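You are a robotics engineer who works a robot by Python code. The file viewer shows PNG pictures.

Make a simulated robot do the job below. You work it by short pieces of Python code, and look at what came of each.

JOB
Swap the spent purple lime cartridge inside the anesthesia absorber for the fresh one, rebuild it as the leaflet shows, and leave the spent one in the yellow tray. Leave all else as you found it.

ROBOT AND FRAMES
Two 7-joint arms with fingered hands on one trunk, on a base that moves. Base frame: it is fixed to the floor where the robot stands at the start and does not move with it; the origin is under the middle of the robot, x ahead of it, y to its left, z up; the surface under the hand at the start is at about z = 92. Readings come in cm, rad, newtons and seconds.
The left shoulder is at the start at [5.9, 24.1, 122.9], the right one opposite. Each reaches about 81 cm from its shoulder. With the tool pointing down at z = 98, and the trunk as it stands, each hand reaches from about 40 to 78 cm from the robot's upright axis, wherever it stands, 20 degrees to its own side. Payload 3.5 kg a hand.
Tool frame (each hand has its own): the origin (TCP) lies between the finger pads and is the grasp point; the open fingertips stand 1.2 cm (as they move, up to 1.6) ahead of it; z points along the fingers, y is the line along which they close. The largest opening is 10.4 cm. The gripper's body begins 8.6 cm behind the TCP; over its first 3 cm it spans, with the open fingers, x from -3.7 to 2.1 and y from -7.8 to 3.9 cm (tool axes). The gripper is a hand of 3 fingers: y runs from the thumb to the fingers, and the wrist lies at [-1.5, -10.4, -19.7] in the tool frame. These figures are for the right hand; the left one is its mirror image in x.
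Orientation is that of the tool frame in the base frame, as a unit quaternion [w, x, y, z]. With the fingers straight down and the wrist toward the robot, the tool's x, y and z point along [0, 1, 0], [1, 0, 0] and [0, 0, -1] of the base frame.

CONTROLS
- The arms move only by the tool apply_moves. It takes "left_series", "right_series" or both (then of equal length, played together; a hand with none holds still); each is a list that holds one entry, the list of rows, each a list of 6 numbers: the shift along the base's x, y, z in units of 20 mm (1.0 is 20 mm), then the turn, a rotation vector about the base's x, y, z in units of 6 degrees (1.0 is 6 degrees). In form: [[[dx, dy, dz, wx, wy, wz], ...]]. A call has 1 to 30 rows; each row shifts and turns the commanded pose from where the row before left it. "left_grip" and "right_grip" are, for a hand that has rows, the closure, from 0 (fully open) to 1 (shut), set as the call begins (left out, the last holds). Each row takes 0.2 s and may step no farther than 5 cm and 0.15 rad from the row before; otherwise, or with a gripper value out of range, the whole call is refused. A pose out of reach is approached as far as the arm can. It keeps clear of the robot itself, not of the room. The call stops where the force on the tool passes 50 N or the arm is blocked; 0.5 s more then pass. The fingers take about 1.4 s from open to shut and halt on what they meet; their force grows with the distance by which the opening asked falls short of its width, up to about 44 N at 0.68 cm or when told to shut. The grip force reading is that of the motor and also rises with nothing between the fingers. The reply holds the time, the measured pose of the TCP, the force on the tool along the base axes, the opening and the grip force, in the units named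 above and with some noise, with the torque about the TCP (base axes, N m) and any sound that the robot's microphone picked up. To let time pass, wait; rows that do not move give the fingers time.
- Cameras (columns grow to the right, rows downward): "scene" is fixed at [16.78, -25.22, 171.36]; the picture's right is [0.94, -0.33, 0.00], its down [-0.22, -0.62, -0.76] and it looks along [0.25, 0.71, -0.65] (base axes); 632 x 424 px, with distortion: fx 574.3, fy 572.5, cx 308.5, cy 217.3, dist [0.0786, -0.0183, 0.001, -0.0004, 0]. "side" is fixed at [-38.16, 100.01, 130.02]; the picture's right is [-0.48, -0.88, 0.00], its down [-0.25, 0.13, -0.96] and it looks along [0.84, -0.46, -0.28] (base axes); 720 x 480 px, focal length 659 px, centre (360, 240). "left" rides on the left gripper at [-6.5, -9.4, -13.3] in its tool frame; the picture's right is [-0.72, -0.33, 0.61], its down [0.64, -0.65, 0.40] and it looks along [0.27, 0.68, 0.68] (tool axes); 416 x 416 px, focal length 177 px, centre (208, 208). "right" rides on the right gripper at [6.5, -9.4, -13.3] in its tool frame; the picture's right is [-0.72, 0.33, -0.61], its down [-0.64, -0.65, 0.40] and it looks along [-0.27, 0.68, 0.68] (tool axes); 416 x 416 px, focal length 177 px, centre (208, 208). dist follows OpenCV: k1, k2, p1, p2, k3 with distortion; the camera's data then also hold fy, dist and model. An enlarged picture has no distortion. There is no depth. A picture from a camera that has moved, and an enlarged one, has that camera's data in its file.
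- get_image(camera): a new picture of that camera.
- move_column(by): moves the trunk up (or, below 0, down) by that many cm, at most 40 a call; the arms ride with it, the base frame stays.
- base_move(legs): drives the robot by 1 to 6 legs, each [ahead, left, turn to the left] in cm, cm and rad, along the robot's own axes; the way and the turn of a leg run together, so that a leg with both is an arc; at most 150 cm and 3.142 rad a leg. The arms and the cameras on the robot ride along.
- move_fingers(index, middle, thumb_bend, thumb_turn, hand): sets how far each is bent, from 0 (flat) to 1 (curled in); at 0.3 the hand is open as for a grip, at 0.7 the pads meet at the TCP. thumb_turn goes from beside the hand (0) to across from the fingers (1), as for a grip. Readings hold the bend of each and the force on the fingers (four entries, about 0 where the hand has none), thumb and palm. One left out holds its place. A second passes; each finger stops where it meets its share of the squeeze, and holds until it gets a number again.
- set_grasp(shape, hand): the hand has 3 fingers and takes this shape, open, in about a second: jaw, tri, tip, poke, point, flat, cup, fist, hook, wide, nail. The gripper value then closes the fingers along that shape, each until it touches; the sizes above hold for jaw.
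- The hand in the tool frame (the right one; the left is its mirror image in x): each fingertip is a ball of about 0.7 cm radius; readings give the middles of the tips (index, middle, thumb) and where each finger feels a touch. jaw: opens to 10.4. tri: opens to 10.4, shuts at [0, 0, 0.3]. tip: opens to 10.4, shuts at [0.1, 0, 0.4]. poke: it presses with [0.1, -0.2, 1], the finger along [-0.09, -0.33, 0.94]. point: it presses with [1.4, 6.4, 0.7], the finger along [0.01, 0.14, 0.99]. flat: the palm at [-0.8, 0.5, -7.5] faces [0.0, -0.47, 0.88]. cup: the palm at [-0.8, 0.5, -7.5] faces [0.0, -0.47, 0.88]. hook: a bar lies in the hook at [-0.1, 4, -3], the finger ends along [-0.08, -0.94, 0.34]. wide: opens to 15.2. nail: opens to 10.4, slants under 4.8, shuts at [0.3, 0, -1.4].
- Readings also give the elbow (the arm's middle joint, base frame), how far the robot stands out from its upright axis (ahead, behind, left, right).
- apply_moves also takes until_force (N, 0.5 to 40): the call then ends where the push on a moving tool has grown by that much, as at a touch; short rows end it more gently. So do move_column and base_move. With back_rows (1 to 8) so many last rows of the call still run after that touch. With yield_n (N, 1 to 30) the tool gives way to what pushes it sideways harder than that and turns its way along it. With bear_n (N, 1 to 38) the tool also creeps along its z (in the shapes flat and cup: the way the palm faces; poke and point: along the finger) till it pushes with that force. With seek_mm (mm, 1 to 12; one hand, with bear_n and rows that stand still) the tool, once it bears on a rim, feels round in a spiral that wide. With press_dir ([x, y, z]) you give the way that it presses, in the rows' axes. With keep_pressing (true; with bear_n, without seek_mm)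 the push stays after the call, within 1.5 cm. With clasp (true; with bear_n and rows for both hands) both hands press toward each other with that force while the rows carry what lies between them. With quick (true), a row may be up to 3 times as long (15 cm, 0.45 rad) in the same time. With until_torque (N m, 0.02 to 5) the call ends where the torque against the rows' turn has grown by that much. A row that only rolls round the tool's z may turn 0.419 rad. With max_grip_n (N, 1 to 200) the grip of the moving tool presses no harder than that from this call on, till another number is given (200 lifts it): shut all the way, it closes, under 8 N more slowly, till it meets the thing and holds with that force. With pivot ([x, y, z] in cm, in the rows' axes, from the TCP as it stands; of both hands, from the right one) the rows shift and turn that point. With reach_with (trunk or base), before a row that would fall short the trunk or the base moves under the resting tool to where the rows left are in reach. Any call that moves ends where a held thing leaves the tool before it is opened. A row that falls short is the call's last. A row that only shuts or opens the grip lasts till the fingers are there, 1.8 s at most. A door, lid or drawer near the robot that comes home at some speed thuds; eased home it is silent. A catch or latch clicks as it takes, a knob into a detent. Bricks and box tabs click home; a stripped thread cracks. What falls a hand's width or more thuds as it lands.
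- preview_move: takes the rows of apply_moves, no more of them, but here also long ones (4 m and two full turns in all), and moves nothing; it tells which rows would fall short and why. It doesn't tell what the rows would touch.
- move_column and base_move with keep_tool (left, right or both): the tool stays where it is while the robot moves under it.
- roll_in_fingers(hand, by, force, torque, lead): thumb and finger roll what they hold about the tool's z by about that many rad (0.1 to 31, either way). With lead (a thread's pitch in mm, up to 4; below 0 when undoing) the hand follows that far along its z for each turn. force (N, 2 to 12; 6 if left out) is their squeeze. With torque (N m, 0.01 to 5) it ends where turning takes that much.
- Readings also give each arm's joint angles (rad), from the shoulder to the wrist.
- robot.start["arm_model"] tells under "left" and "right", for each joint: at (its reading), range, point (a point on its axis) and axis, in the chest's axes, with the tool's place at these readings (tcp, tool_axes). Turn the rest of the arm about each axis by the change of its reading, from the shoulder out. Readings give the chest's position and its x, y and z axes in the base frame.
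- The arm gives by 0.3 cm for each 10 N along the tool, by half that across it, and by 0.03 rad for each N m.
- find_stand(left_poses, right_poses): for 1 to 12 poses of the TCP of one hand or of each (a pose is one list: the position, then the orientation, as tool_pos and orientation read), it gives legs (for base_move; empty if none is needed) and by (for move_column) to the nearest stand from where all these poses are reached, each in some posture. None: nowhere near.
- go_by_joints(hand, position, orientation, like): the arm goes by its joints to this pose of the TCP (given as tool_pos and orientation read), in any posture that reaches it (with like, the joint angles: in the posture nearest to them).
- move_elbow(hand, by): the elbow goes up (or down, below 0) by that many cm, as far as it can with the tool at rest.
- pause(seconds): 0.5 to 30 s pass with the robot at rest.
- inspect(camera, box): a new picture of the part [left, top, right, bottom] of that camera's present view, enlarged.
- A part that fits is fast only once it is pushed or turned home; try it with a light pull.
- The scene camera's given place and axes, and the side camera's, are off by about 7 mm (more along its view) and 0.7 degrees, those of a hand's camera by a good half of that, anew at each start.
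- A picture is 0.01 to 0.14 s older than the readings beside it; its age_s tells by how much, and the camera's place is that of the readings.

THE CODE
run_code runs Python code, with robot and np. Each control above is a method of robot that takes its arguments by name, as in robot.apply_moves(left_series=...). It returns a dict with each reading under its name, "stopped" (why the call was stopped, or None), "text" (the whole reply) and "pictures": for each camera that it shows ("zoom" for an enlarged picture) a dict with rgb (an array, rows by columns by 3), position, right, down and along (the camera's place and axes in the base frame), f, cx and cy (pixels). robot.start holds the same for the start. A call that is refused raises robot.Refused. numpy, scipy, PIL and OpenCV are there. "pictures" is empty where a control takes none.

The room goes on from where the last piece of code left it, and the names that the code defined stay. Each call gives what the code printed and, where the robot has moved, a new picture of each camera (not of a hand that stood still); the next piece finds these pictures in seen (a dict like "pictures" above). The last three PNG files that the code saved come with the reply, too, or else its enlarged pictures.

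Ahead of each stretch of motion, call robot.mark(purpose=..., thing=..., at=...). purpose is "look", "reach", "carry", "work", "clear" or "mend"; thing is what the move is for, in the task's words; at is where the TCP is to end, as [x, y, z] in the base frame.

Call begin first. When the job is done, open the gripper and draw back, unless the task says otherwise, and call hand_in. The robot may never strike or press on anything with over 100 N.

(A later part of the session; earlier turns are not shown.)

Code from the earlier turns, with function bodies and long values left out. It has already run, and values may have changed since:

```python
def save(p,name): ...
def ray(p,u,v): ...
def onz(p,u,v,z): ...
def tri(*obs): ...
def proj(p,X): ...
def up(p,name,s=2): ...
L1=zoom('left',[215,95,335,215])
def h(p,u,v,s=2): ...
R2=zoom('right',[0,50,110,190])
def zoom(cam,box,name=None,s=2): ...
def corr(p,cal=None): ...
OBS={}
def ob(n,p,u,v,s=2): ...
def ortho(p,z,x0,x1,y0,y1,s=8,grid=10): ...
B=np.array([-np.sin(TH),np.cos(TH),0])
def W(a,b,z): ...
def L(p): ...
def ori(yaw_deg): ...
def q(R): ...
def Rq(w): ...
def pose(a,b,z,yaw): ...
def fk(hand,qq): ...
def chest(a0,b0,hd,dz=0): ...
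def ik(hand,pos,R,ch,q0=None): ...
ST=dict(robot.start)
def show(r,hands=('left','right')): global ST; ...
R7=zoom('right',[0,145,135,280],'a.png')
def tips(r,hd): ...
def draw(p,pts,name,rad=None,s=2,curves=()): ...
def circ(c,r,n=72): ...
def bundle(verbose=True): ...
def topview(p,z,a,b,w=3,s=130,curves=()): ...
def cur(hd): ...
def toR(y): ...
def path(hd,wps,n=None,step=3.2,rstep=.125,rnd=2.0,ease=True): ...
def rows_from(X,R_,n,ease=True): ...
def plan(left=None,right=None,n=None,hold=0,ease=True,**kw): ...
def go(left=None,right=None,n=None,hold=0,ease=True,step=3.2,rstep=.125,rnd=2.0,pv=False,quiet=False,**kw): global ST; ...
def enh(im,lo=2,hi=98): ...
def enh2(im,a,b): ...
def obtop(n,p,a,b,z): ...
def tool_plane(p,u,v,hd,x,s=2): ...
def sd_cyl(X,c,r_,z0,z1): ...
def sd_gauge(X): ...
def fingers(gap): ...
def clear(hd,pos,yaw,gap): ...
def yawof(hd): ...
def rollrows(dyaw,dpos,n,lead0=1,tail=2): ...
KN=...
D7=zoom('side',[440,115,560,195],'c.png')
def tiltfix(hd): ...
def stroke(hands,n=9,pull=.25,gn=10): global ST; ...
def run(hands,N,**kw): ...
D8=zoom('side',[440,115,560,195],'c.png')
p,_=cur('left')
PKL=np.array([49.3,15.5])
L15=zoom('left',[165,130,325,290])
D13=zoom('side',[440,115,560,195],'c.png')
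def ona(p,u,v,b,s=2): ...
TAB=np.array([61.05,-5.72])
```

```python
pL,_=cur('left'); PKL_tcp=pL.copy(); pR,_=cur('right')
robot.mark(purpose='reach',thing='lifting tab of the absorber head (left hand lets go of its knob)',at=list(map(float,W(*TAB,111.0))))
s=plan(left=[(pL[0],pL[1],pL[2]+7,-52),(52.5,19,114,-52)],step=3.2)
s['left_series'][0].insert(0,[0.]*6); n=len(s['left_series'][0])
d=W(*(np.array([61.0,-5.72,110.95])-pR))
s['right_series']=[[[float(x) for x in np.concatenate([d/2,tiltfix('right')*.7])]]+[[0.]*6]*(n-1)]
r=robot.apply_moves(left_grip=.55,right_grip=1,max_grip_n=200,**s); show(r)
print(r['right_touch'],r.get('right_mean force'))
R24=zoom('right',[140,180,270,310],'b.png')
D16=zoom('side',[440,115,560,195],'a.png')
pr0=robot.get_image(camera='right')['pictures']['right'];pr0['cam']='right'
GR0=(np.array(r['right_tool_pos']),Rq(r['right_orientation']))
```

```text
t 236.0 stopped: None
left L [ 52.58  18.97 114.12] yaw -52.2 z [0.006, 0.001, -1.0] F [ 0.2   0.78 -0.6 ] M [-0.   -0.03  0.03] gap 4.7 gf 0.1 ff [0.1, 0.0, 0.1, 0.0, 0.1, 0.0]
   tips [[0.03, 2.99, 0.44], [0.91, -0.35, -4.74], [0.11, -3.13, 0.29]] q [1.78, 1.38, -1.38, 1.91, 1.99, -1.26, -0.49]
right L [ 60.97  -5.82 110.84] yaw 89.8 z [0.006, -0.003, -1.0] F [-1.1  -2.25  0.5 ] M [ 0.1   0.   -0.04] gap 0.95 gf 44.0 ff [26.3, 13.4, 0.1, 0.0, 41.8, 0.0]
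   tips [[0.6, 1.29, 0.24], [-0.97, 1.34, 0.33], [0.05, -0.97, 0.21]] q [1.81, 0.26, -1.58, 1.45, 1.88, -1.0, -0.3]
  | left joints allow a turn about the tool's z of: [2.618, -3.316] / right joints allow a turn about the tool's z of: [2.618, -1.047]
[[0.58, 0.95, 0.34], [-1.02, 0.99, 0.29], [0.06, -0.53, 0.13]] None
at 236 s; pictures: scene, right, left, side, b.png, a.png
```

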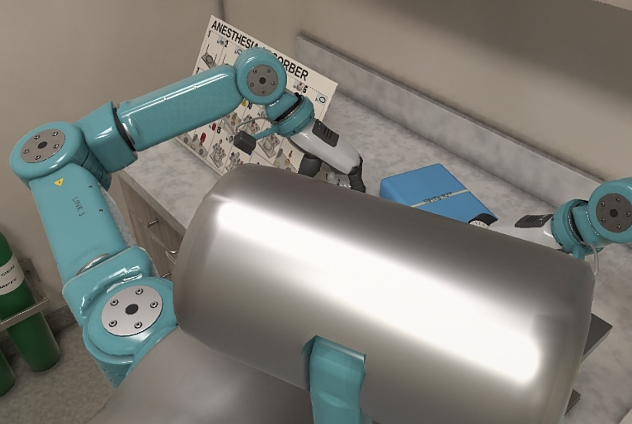

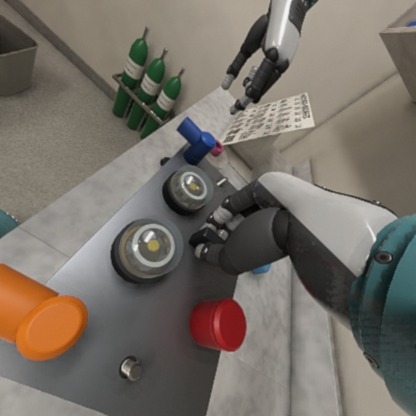

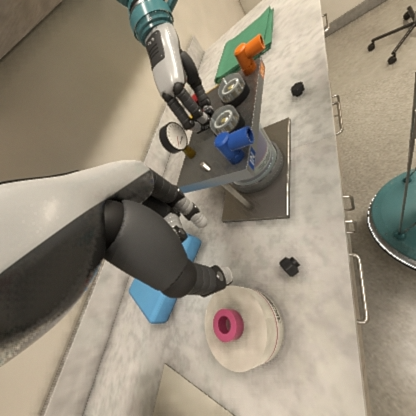

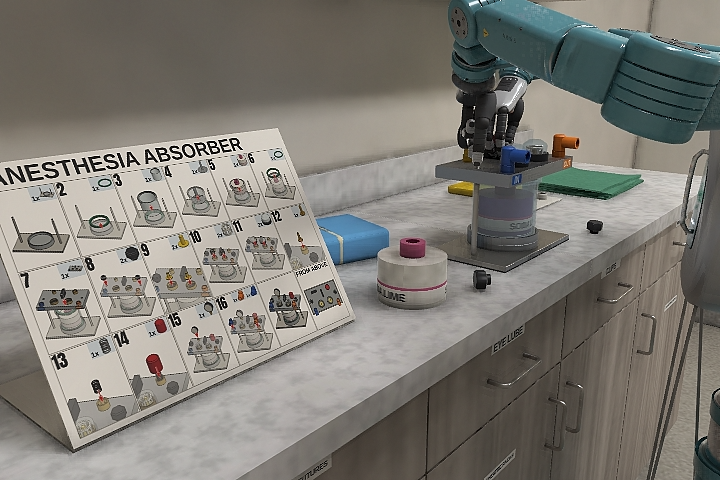

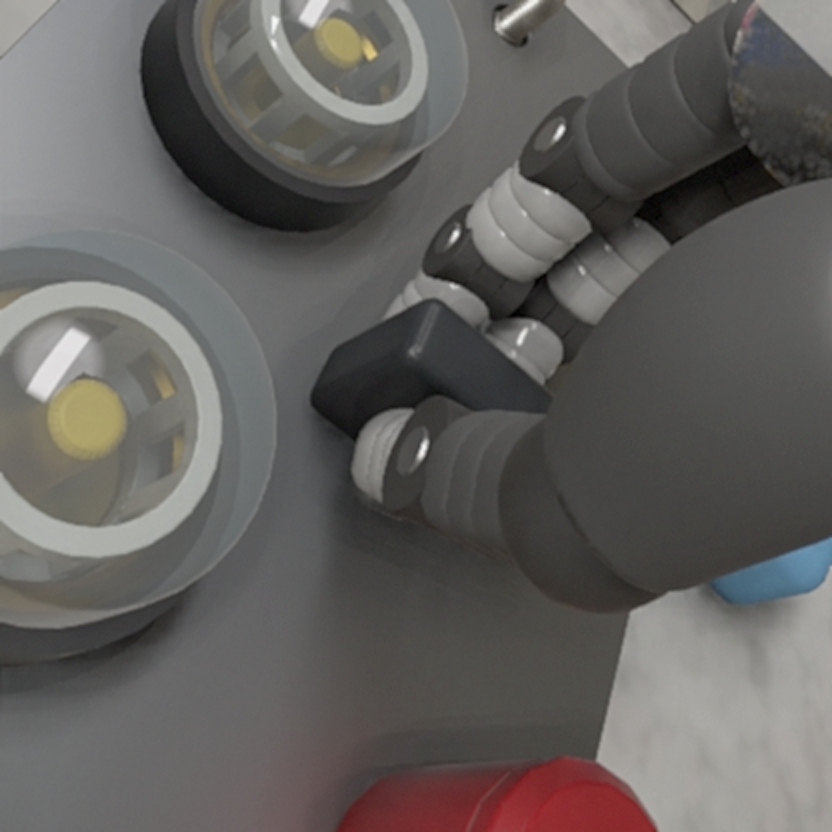

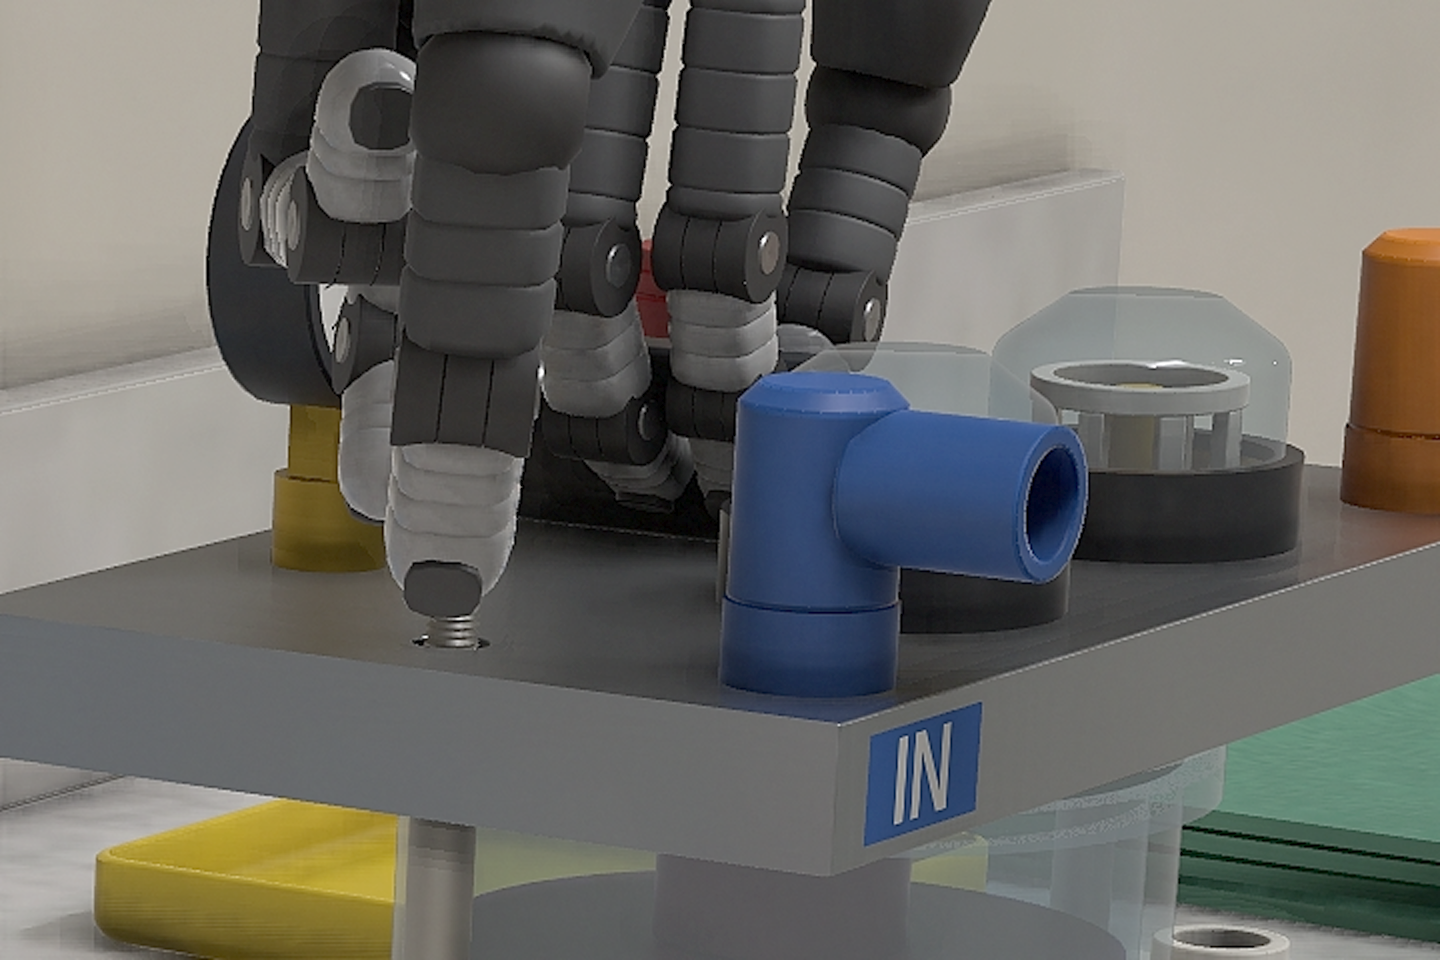

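```python
D17=zoom('side',[452,255,512,300],'a.png')
L16=zoom('left',[260,235,320,295],'b.png')
print(ST['text'])
```

```text
clock: 236.0
left_tool_pos: [42.0, 36.88, 114.12]
left_orientation: [0.0, 0.869, 0.494, 0.003]
left_force: [-0.1, 0.8, -0.6]
left_moment: [0.01, -0.03, 0.03]
left_finger_gap: 4.7
left_grip_force: 0.1
left_shape: tip
left_bend: [0.52, 0.93, 0.52, 1.0]
left_finger forces: [0.1, 0.0, 0.1, 0.0, 0.1, 0.0]
left_fingertips: [[0.03, 2.99, 0.44], [0.91, -0.35, -4.74], [0.11, -3.13, 0.29]]
left_joint angles: [1.78, 1.382, -1.382, 1.908, 1.99, -1.264, -0.494]
left_elbow: [7.07, 41.81, 125.96]
right_tool_pos: [58.87, 16.88, 110.84]
right_orientation: [0.003, -0.184, 0.983, -0.001]
right_force: [-0.2, -2.5, 0.5]
right_moment: [0.09, 0.04, -0.04]
right_finger_gap: 0.95
right_grip_force: 44.0
right_shape: jaw
right_bend: [0.66, 0.66, 0.68, 1.0]
right_finger forces: [26.3, 13.4, 0.1, 0.0, 41.8, 0.0]
right_fingertips: [[0.6, 1.29, 0.24], [-0.97, 1.34, 0.33], [0.05, -0.97, 0.21]]
right_touch: [[0.58, 0.95, 0.34], [-1.02, 0.99, 0.29], [0.06, -0.53, 0.13]]
right_joint angles: [1.813, 0.257, -1.576, 1.447, 1.881, -1.0, -0.304]
right_elbow: [64.58, -20.42, 128.9]
left joints allow a turn about the tool's z of: [2.618, -3.316]
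right joints allow a turn about the tool's z of: [2.618, -1.047]
trunk travel left (down, up): [-34.1, 41.3]
robot x, y, heading: [19.67, -11.31, 0.494]
stands out: [53.1, 24.0, 59.5, 35.0]
chest position: [22.99, -9.84, 124.65]
chest axes: [[0.8761, 0.4723, -0.097], [-0.4745, 0.8803, 0.0003], [0.0855, 0.0458, 0.9953]]
at 236 s; pictures: a.png, b.png
```

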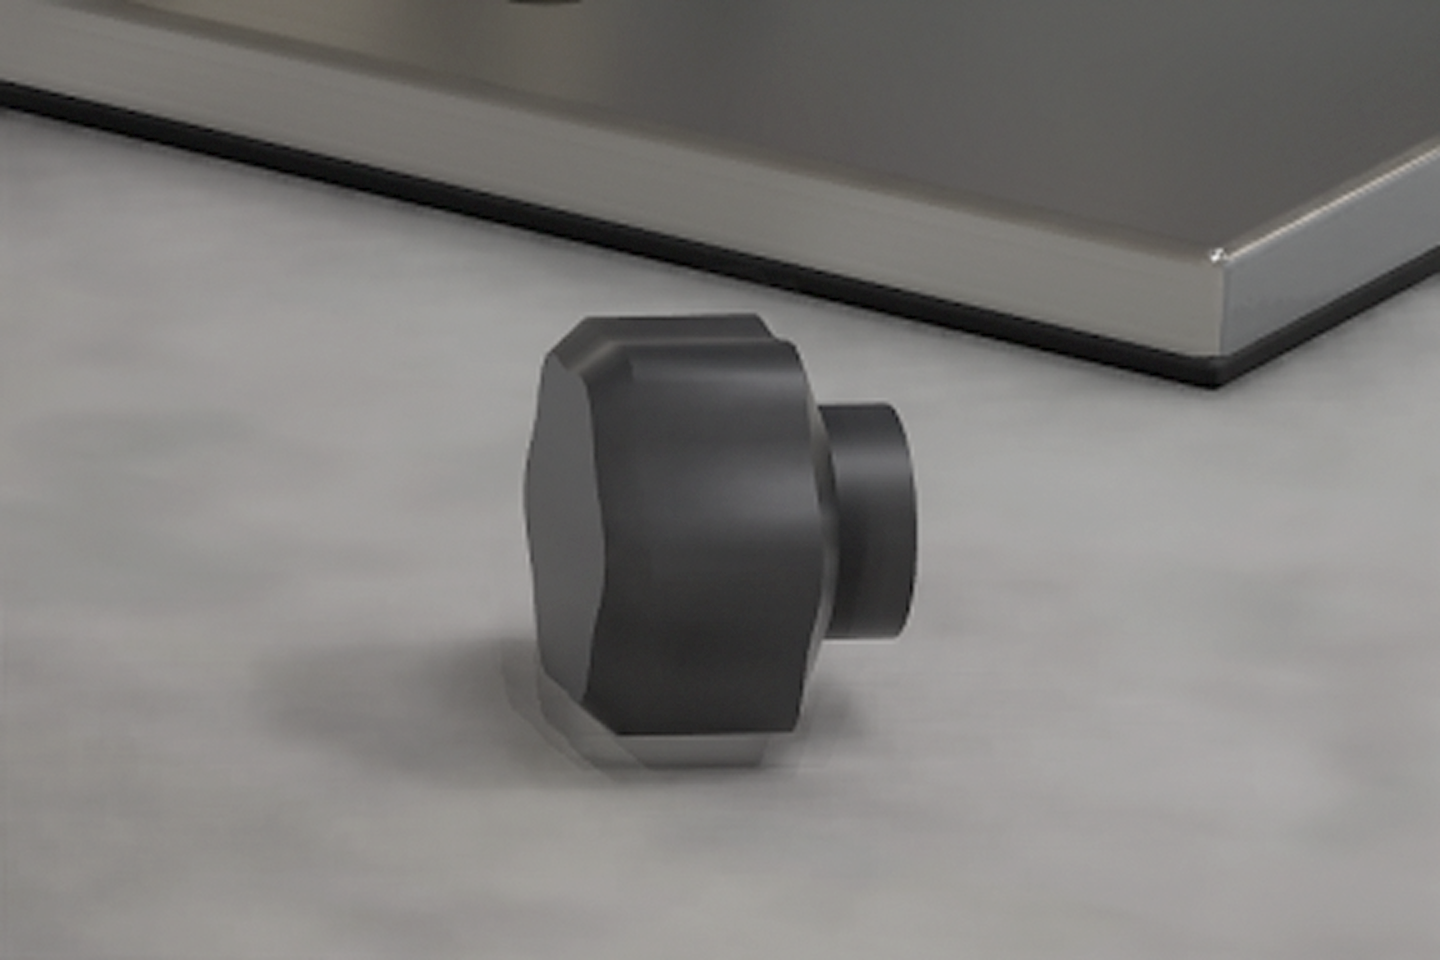

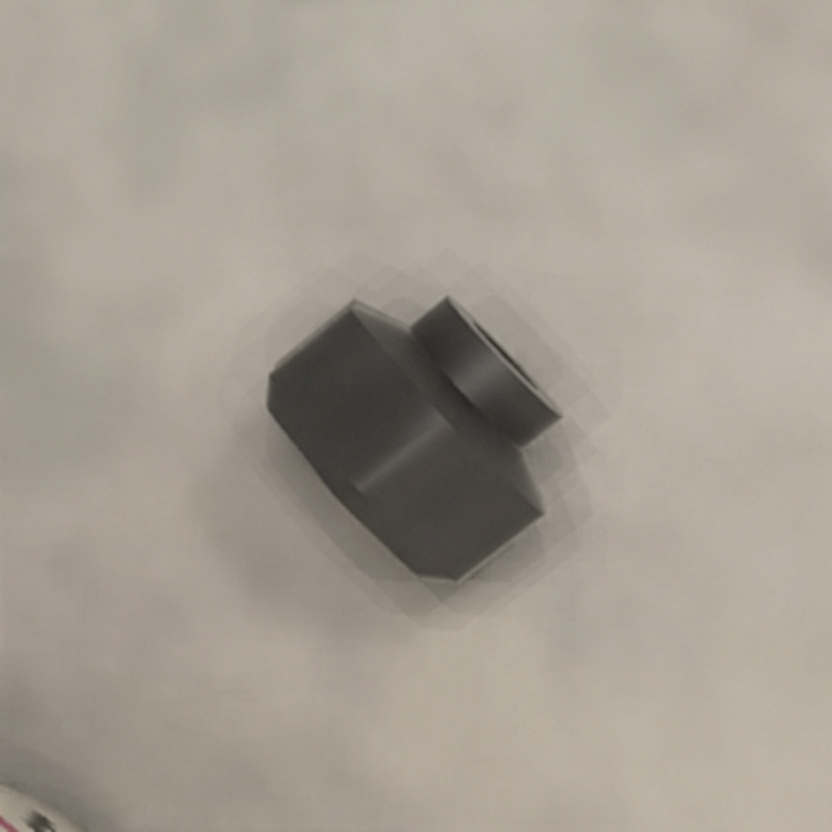

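```python
PH=np.array([58.5,-46.0])   # where the head's middle is parked
robot.mark(purpose='carry',thing='absorber head to the counter',at=list(map(float,W(PH[0]+1.05,PH[1],96))))
def rel(hd,d,n,hold=0,drot=(0,0,0),**kw):
    rows=[[float(x) for x in np.concatenate([W(*d)/2/n,W(*drot)/6/n])] for _ in range(n)]+[[0.]*6]*hold
    r=robot.apply_moves(**{hd+'_series':[rows]},**kw); show(r,[hd])
    if hd+'_mean force' in r: print('   mean',L(r[hd+'_mean force']))
    return r
r=rel('right',(0,0,1.5),4,hold=2,until_force=30)
D18=zoom('side',[440,115,560,195],'a.png')
R25=zoom('right',[140,180,270,310],'b.png')
```

```text
t 237.6 stopped: None
right L [ 60.99  -5.76 112.05] yaw 89.8 z [0.006, 0.001, -1.0] F [ -0.78   0.2  -10.3 ] M [ 0.15 -0.   -0.11] gap 0.49 gf 44.5 ff [26.2, 12.8, 0.0, 0.0, 37.6, 0.1]
   tips [[0.61, 1.07, 0.41], [-0.69, 1.23, 0.4], [0.03, -0.55, 0.04]] q [1.83, 0.26, -1.56, 1.44, 1.89, -1.02, -0.3]
  | right joints allow a turn about the tool's z of: [2.618, -1.047]
   mean [ -0.02   1.1  -10.7 ]
at 238 s; pictures: scene, right, side, a.png, b.png
```

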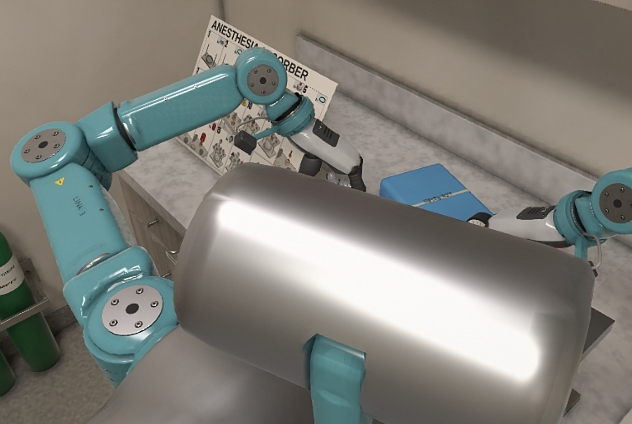

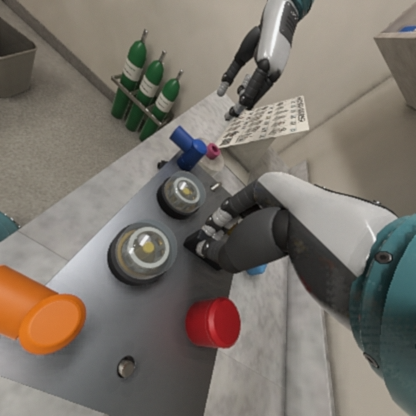

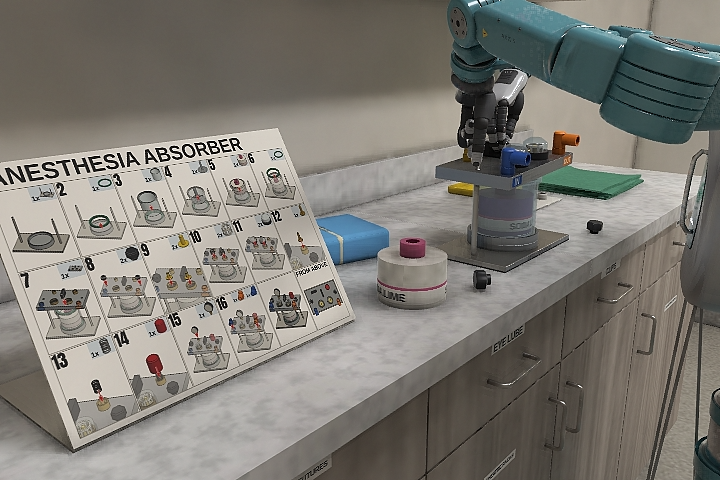

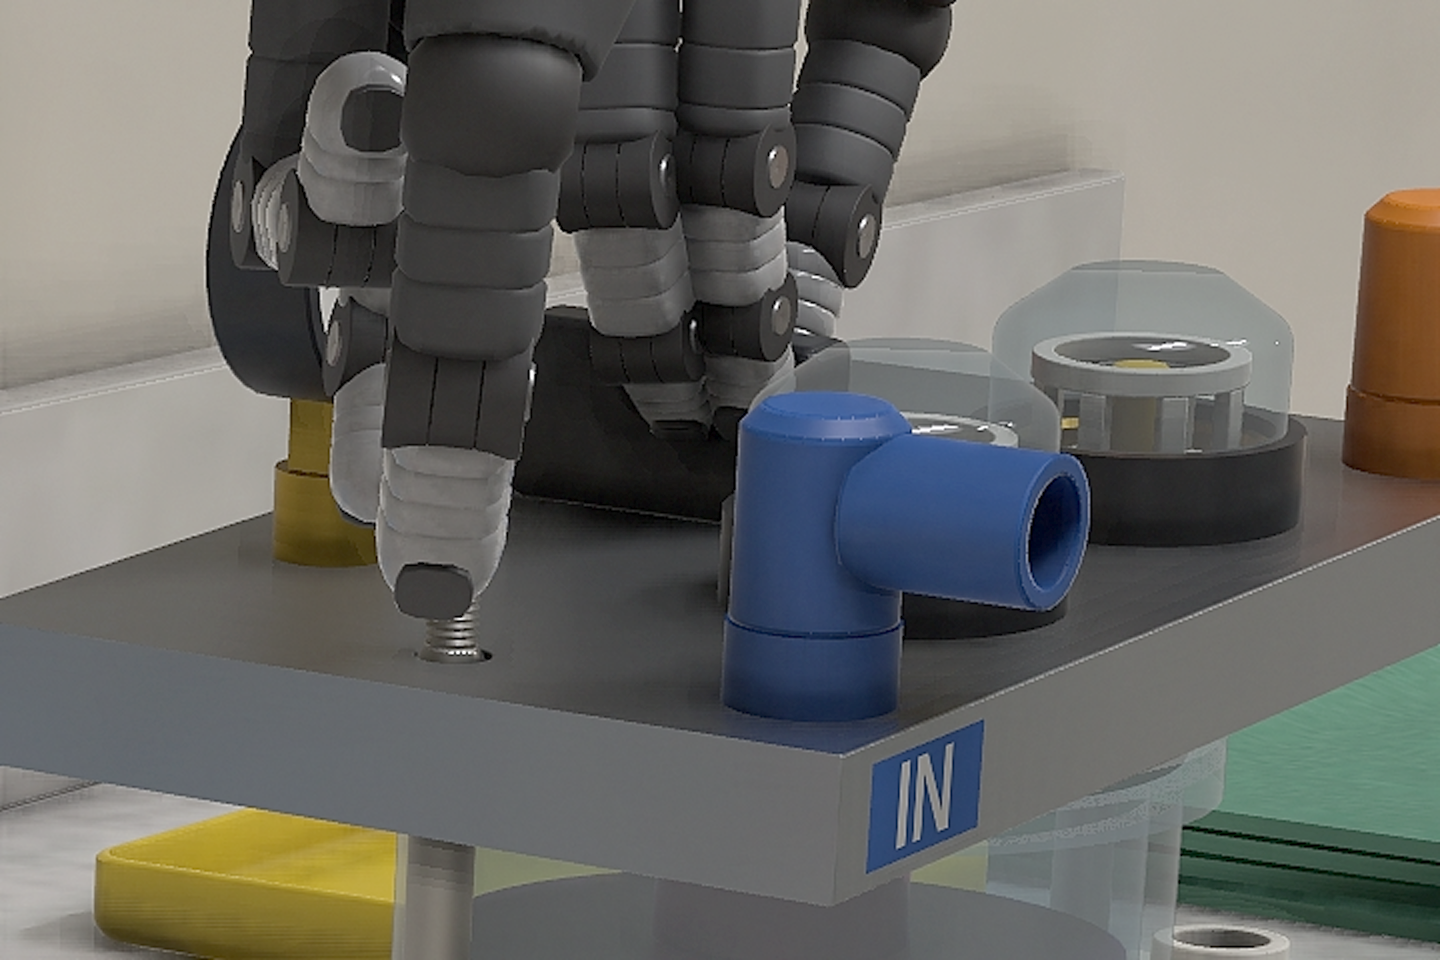

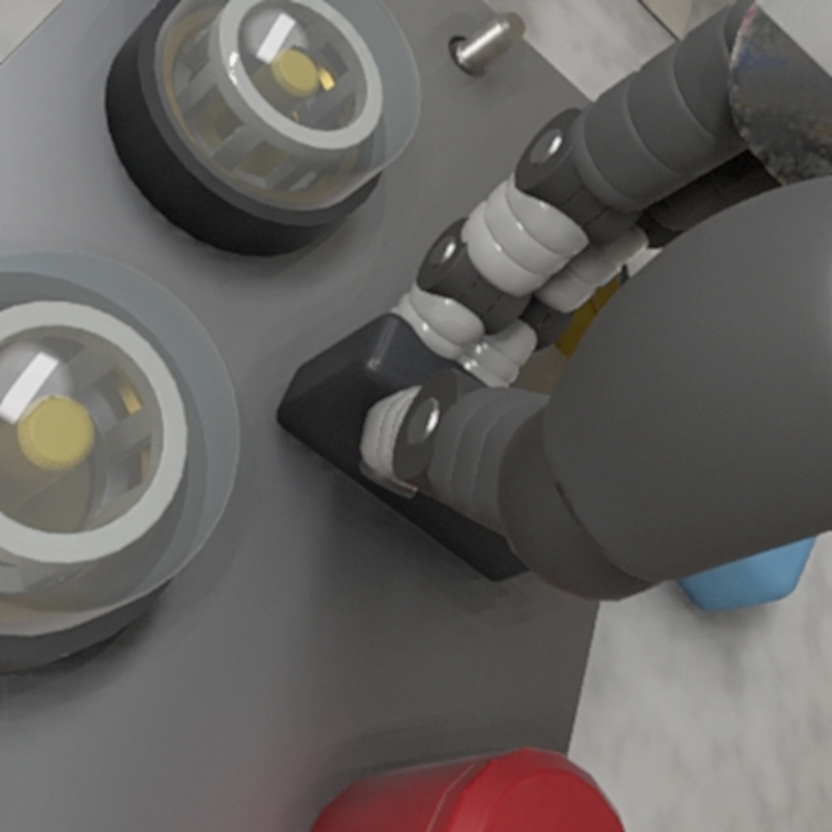

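```python
print(ST['text'])
L17=zoom('left',[160,75,230,145],'a.png')
D19=zoom('side',[480,115,525,160],'b.png')
R26=zoom('right',[175,205,245,275],'c.png')
```

```text
clock: 237.6
left_tool_pos: [42.07, 36.95, 114.1]
left_orientation: [0.0, 0.869, 0.495, 0.003]
left_force: [0.8, -0.2, 0.4]
left_mean force: [0.05, 0.24, -0.04]
left_moment: [0.03, -0.03, -0.01]
left_finger_gap: 4.7
left_grip_force: 0.1
left_shape: tip
left_bend: [0.52, 0.93, 0.52, 1.0]
left_finger forces: [0.0, 0.0, 0.0, 0.0, 0.0, 0.0]
left_fingertips: [[0.03, 2.99, 0.44], [0.91, -0.35, -4.74], [0.11, -3.13, 0.29]]
left_joint angles: [1.778, 1.384, -1.384, 1.908, 1.988, -1.264, -0.494]
left_elbow: [6.87, 41.79, 125.84]
right_tool_pos: [58.87, 16.94, 112.05]
right_orientation: [0.003, -0.184, 0.983, 0.001]
right_force: [-0.8, -0.1, -10.3]
right_mean force: [-0.42, 1.02, -10.7]
right_moment: [0.14, 0.05, -0.11]
right_finger_gap: 0.49
right_grip_force: 44.5
right_shape: jaw
right_bend: [0.68, 0.65, 0.69, 1.0]
right_finger forces: [26.2, 12.8, 0.0, 0.0, 37.6, 0.1]
right_fingertips: [[0.61, 1.07, 0.41], [-0.69, 1.23, 0.4], [0.03, -0.55, 0.04]]
right_touch: [[0.53, 1.04, 0.45], [-0.16, 0.99, 0.94], [0.15, -0.38, 0.07]]
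right_joint angles: [1.831, 0.255, -1.557, 1.44, 1.892, -1.021, -0.298]
right_elbow: [64.21, -19.99, 129.33]
right joints allow a turn about the tool's z of: [2.618, -1.047]
trunk travel left (down, up): [-34.1, 41.3]
robot x, y, heading: [19.67, -11.3, 0.494]
stands out: [53.1, 24.0, 59.6, 34.9]
chest position: [23.0, -9.78, 124.65]
chest axes: [[0.8761, 0.4723, -0.0973], [-0.4745, 0.8802, -0.0001], [0.0856, 0.0463, 0.9953]]
at 238 s; pictures: a.png, b.png, c.png
```

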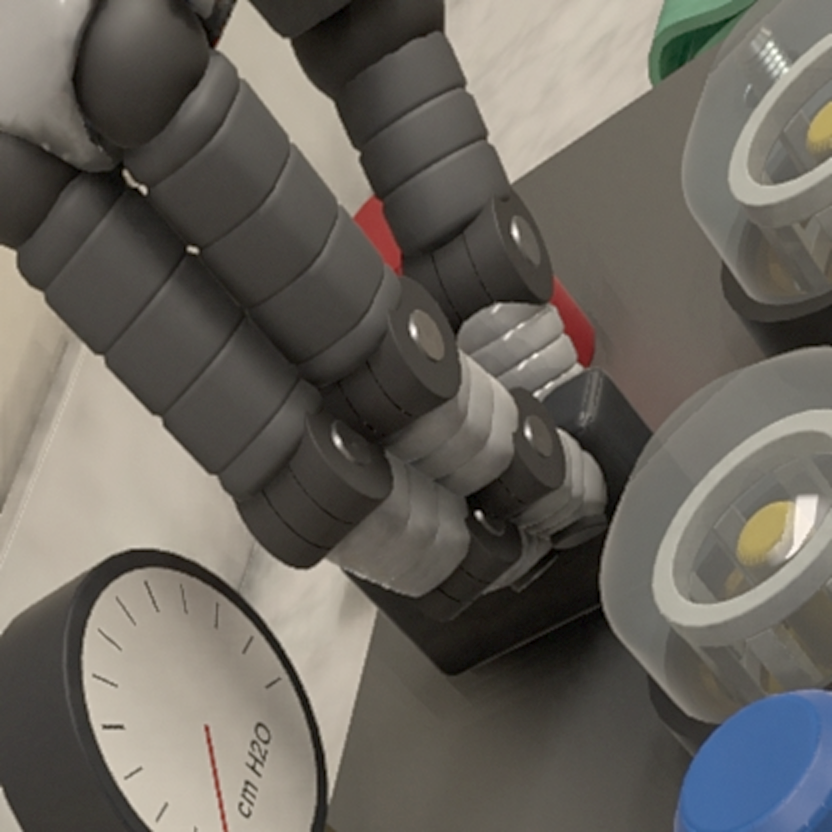

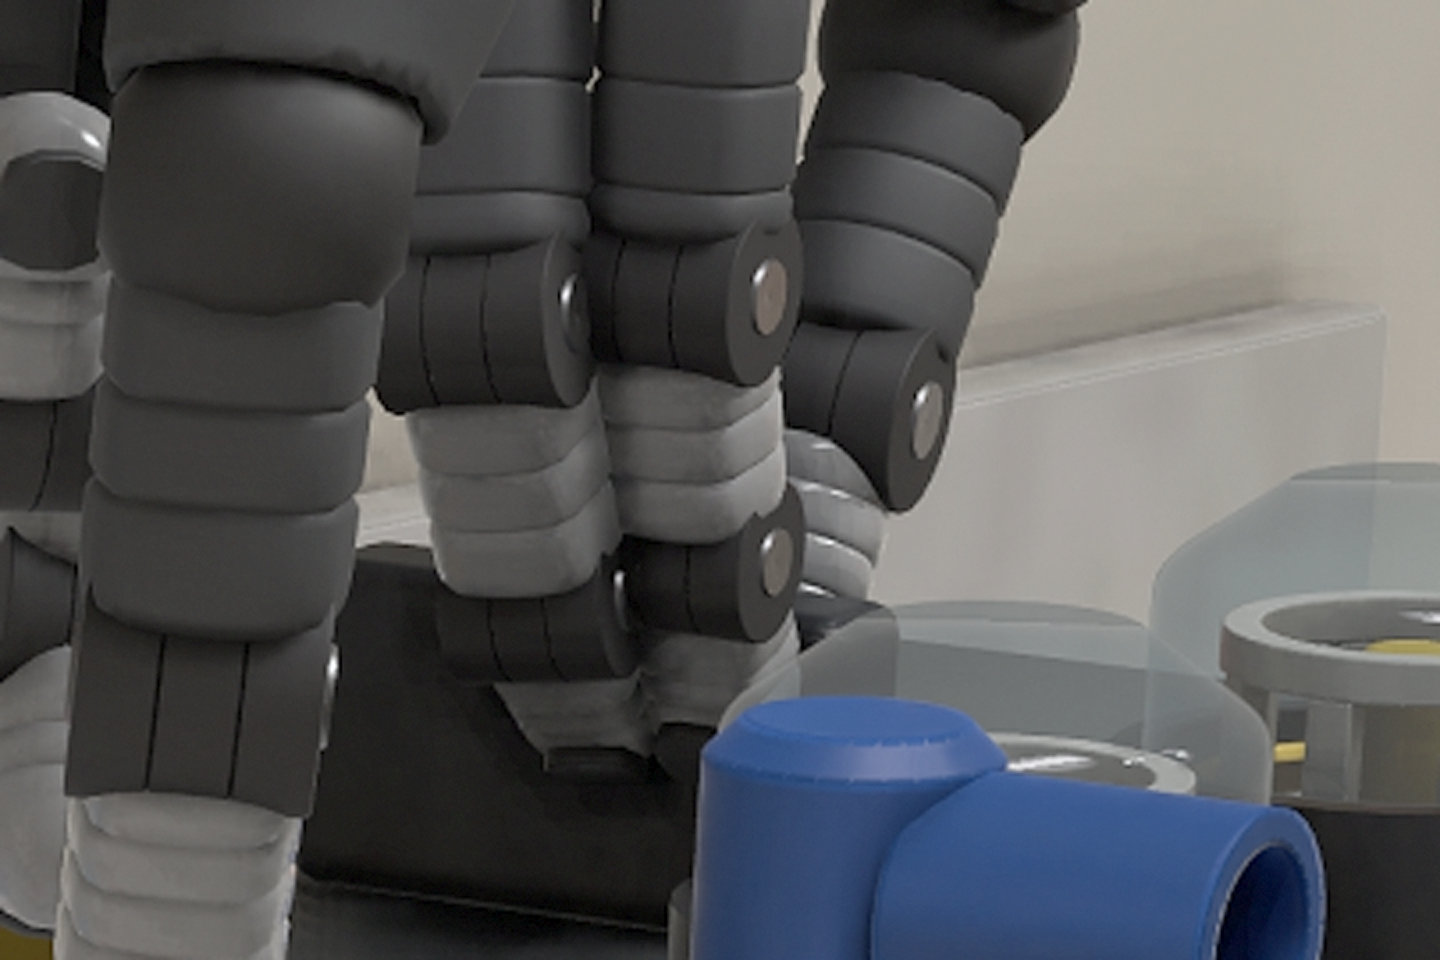

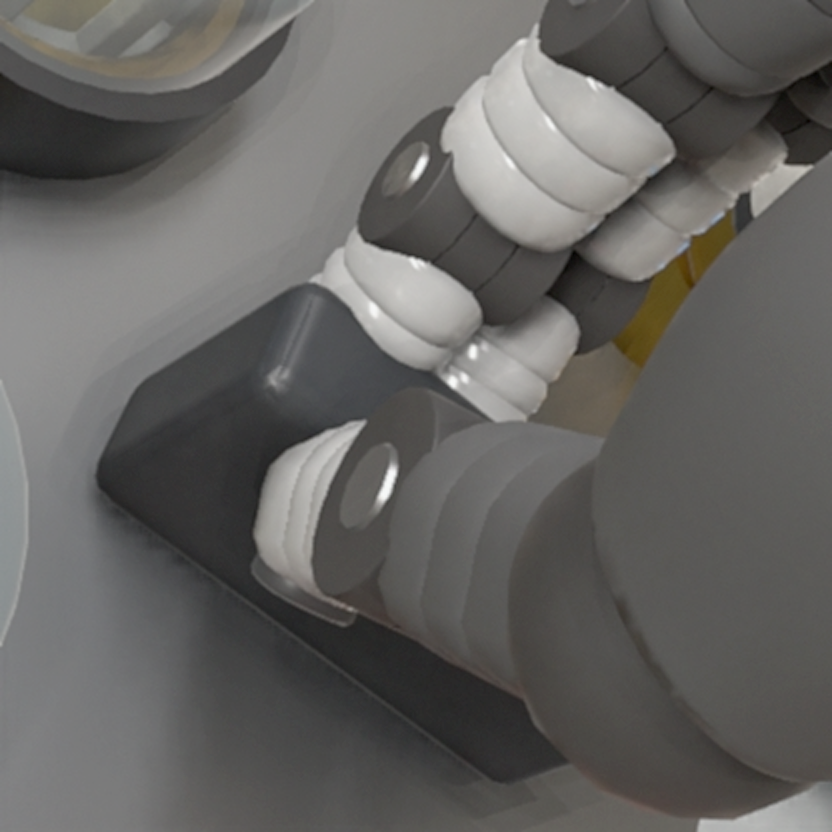

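```python
r=robot.pause(seconds=1.0); show(r,['right']); print(r['right_touch'],r.get('right_mean force'))
D20=zoom('side',[440,115,560,195],'a.png')
```

```text
t 238.6 stopped: None
right L [ 61.    -5.78 112.05] yaw 89.8 z [0.008, 0.0, -1.0] F [-0.82  0.11 -9.3 ] M [ 0.11 -0.03 -0.06] gap 0.48 gf 43.5 ff [26.3, 13.1, 0.0, 0.1, 37.9, 0.0]
   tips [[0.61, 1.07, 0.41], [-0.57, 1.27, 0.35], [0.03, -0.55, 0.04]] q [1.83, 0.26, -1.56, 1.44, 1.89, -1.02, -0.3]
[[0.62, 0.98, 0.39], [-0.25, 0.97, 1.07], [0.08, -0.39, 0.19]] [-0.99, -0.24, -9.66]
at 239 s; pictures: scene, side, a.png
```

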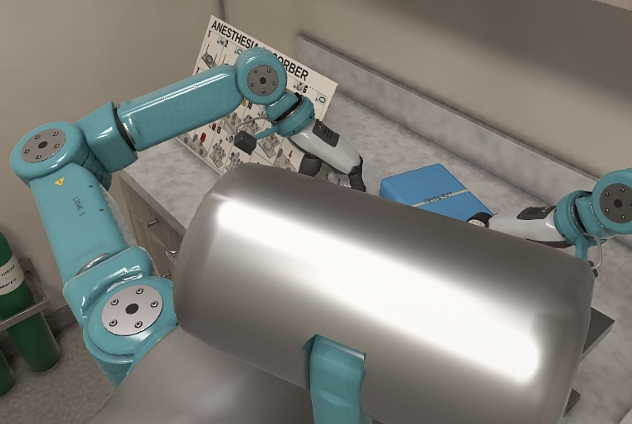

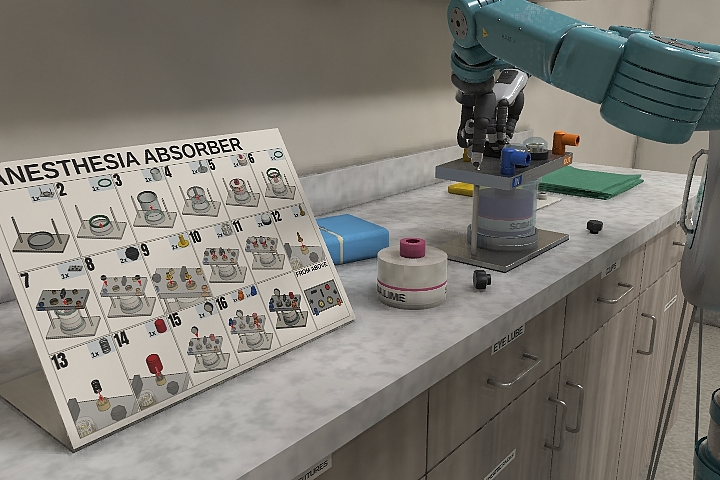

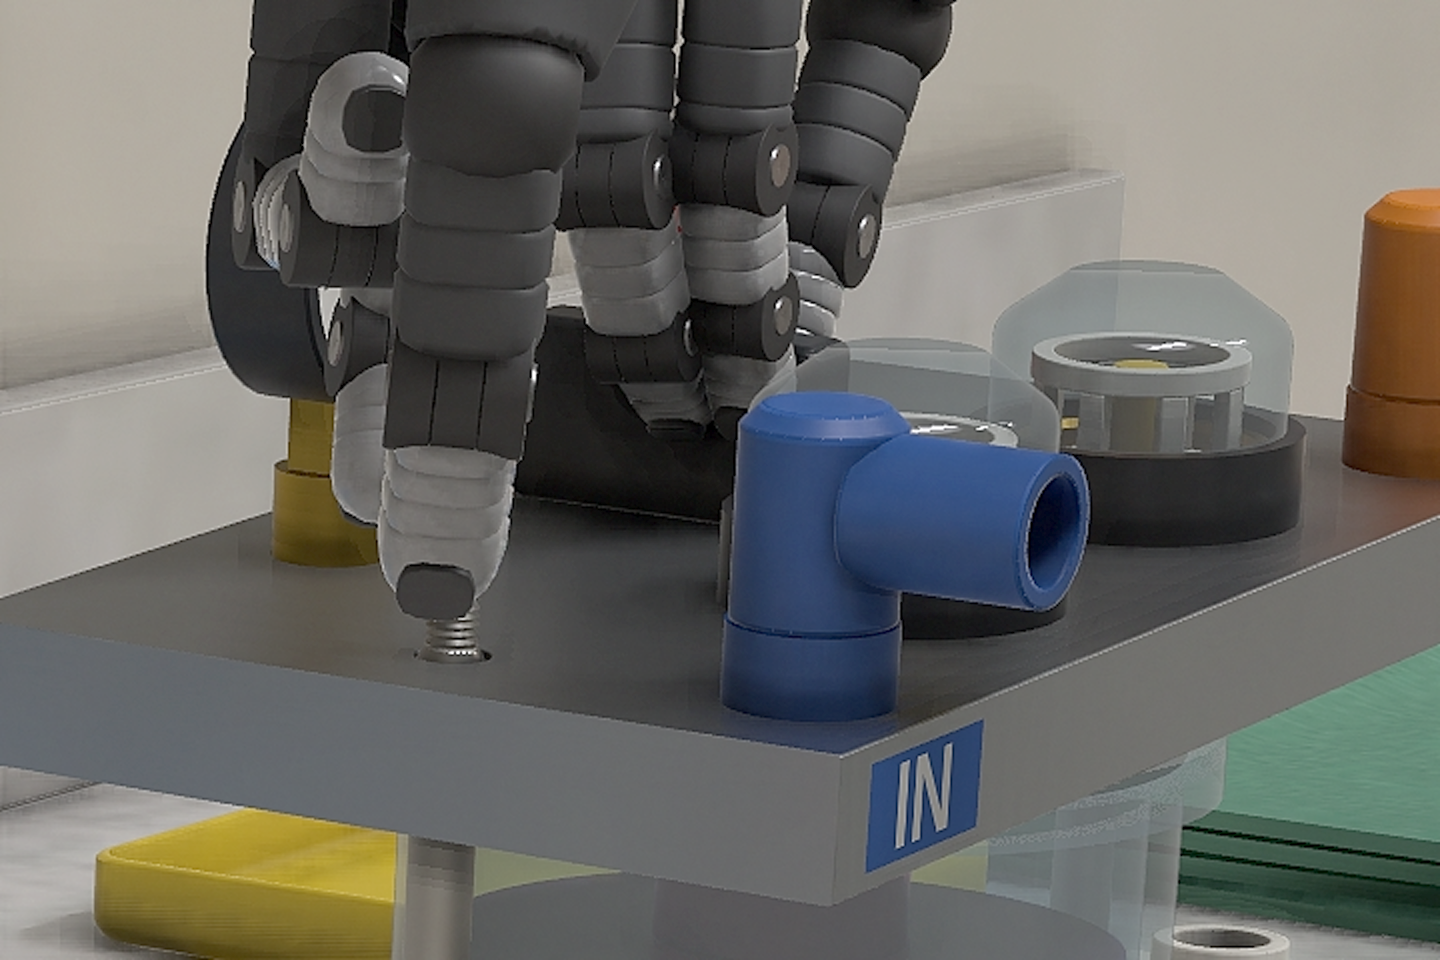

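```python
TAB=np.array([62.38,-5.72])
robot.mark(purpose='mend',thing='grip on the absorber head tab',at=list(map(float,W(*TAB,110.9))))
r=rel('right',(0,0,-.65),2,hold=1)
p,_=cur('right')
s=plan(right=[(p[0],p[1],118.5,90)],step=2.6); s['right_series'][0].insert(0,[0.]*6)
r=robot.apply_moves(right_grip=.65,**s); show(r,['right'])
D21=zoom('side',[440,115,560,195],'a.png')
r=go(right=[(*TAB,118.5,0),(*TAB,110.9,0)],pv=True)
```

```text
t 239.8 stopped: stopped in row 3 (right hand): the force on the tool passed its limit at 89 N (the readings are from after the stop); the commanded pose is now the measured one
right L [ 61.29  -5.51 113.21] yaw 89.3 z [0.015, 0.026, -1.0] F [-0.37 -0.39  1.1 ] M [-0.01  0.02  0.  ] gap 0.13 gf 44.2 ff [0.0, 0.0, 0.1, 0.1, 0.0, 0.1]
   tips [[0.39, -1.42, -0.71], [-1.03, -0.48, -0.44], [0.14, 2.86, -1.73]] q [1.83, 0.26, -1.54, 1.44, 1.89, -1.02, -0.3]
  | right joints allow a turn about the tool's z of: [2.618, -1.047] / stops so far: 1, the hardest at 89 N / stopped in row 3 (right hand): the force on the tool passed its limit at 89 N (the readings are from after the stop); the commanded pose is now the measured one
t 242.7 stopped: None
right L [ 61.28  -5.73 118.41] yaw 90.1 z [-0.003, -0.004, -1.0] F [0.5  0.45 0.5 ] M [0.01 0.01 0.01] gap 3.64 gf 0.0 ff [0.0, 0.1, 0.1, 0.0, 0.0, 0.0]
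   tips [[0.61, 2.51, 0.39], [-1.09, 2.52, 0.39], [0.03, -2.65, 0.29]] q [1.91, 0.21, -1.46, 1.33, 1.96, -1.16, -0.32]
  | right joints allow a turn about the tool's z of: [2.443, -0.873] / stops so far: 1, the hardest at 89 N
17 rows; every row is in reach
right fingertips at the last pose, as now bent (base frame): [[62.2, 19.0, 110.5], [62.9, 17.5, 110.5], [57.7, 16.6, 110.6]]
at 243 s; hardest force stop 89 N; pictures: scene, right, side, a.png
```

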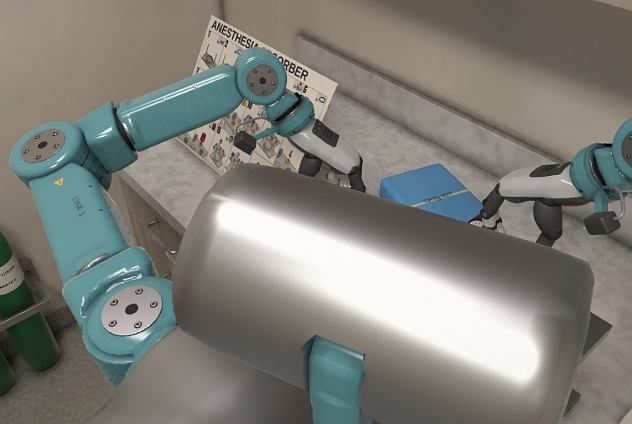

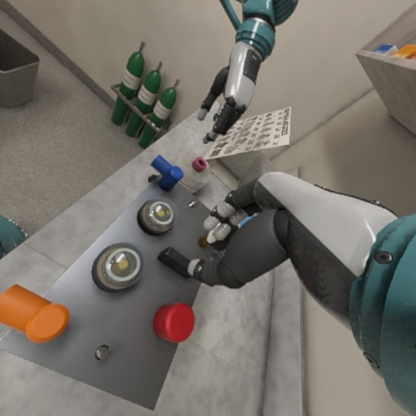

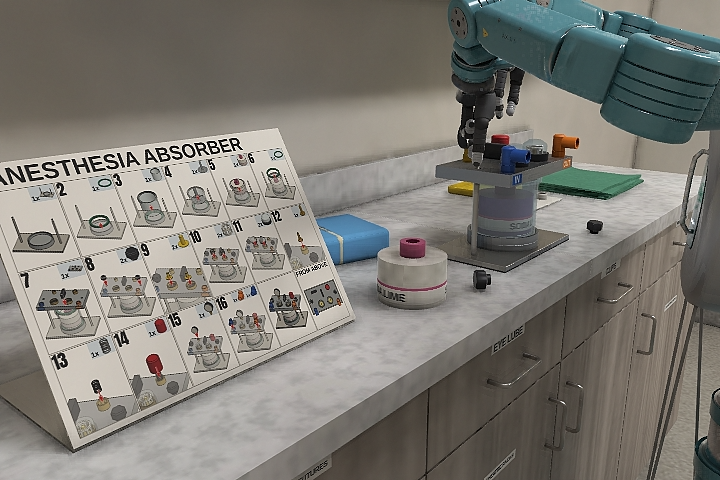

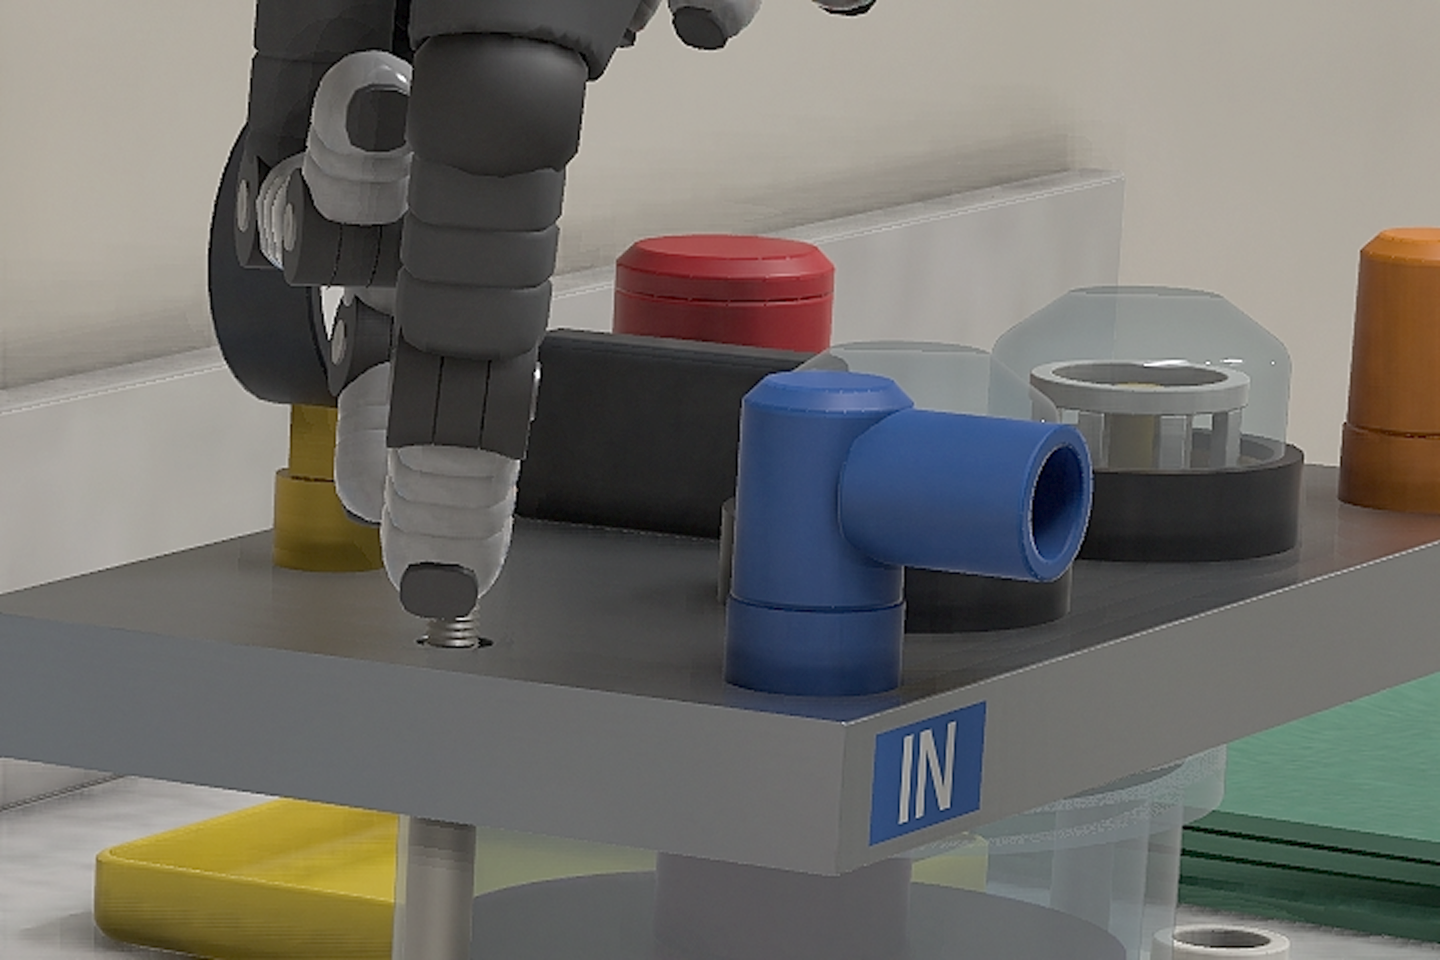

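```python
TAB=np.array([62.38,-5.66])
show(robot.set_grasp(shape='tip',hand='right'),['right'])
r=go(right=[(*TAB,118.3,0),(*TAB,113.2,0)],step=2.2,rstep=.135,rnd=1.2,right_grip=.33)
R27=zoom('right',[130,170,270,310]); draw(R27,list(tips(ST,'right')),'b.png',.7)
save(topview(R27,112.05,*TAB,5,80),'a.png')
L18=zoom('left',[150,65,240,155],'c.png')
print([L(t) for t in tips(ST,'right')])
```

```text
t 243.6 stopped: None
right L [ 61.29  -5.73 118.4 ] yaw 90.1 z [-0.002, -0.002, -1.0] F [ 0.   -0.54 -0.2 ] M [-0.02  0.03 -0.02] gap 9.55 gf 0.1 ff [0.0, 0.0, 0.0, 0.0, 0.0, 0.0]
   tips [[0.11, 5.88, 0.2], [-0.91, -0.32, -4.37], [0.04, -5.94, 0.16]] q [1.91, 0.21, -1.46, 1.33, 1.96, -1.16, -0.32]
  | stops so far: 1, the hardest at 89 N
t 247.5 stopped: None
right L [ 62.27  -5.59 113.11] yaw -0.1 z [-0.002, 0.003, -1.0] F [-0.63  0.03 -0.4 ] M [-0.02  0.02  0.  ] gap 7.05 gf 0.0 ff [0.0, 0.0, 0.0, 0.0, 0.0, 0.1]
   tips [[-0.02, 4.1, 0.41], [-0.87, -0.36, -4.72], [0.04, -4.29, 0.3]] q [2.17, -0.02, -1.85, 1.54, 1.44, -1.37, 1.7]
  | right joints allow a turn about the tool's z of: [1.047, -2.443] / stops so far: 1, the hardest at 89 N
[array([ 66.37,  -5.61, 112.69]), array([ 61.92,  -6.47, 117.83]), array([ 57.98,  -5.54, 112.82])]
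at 247 s; pictures: scene, right, side, b.png, a.png, c.png
```

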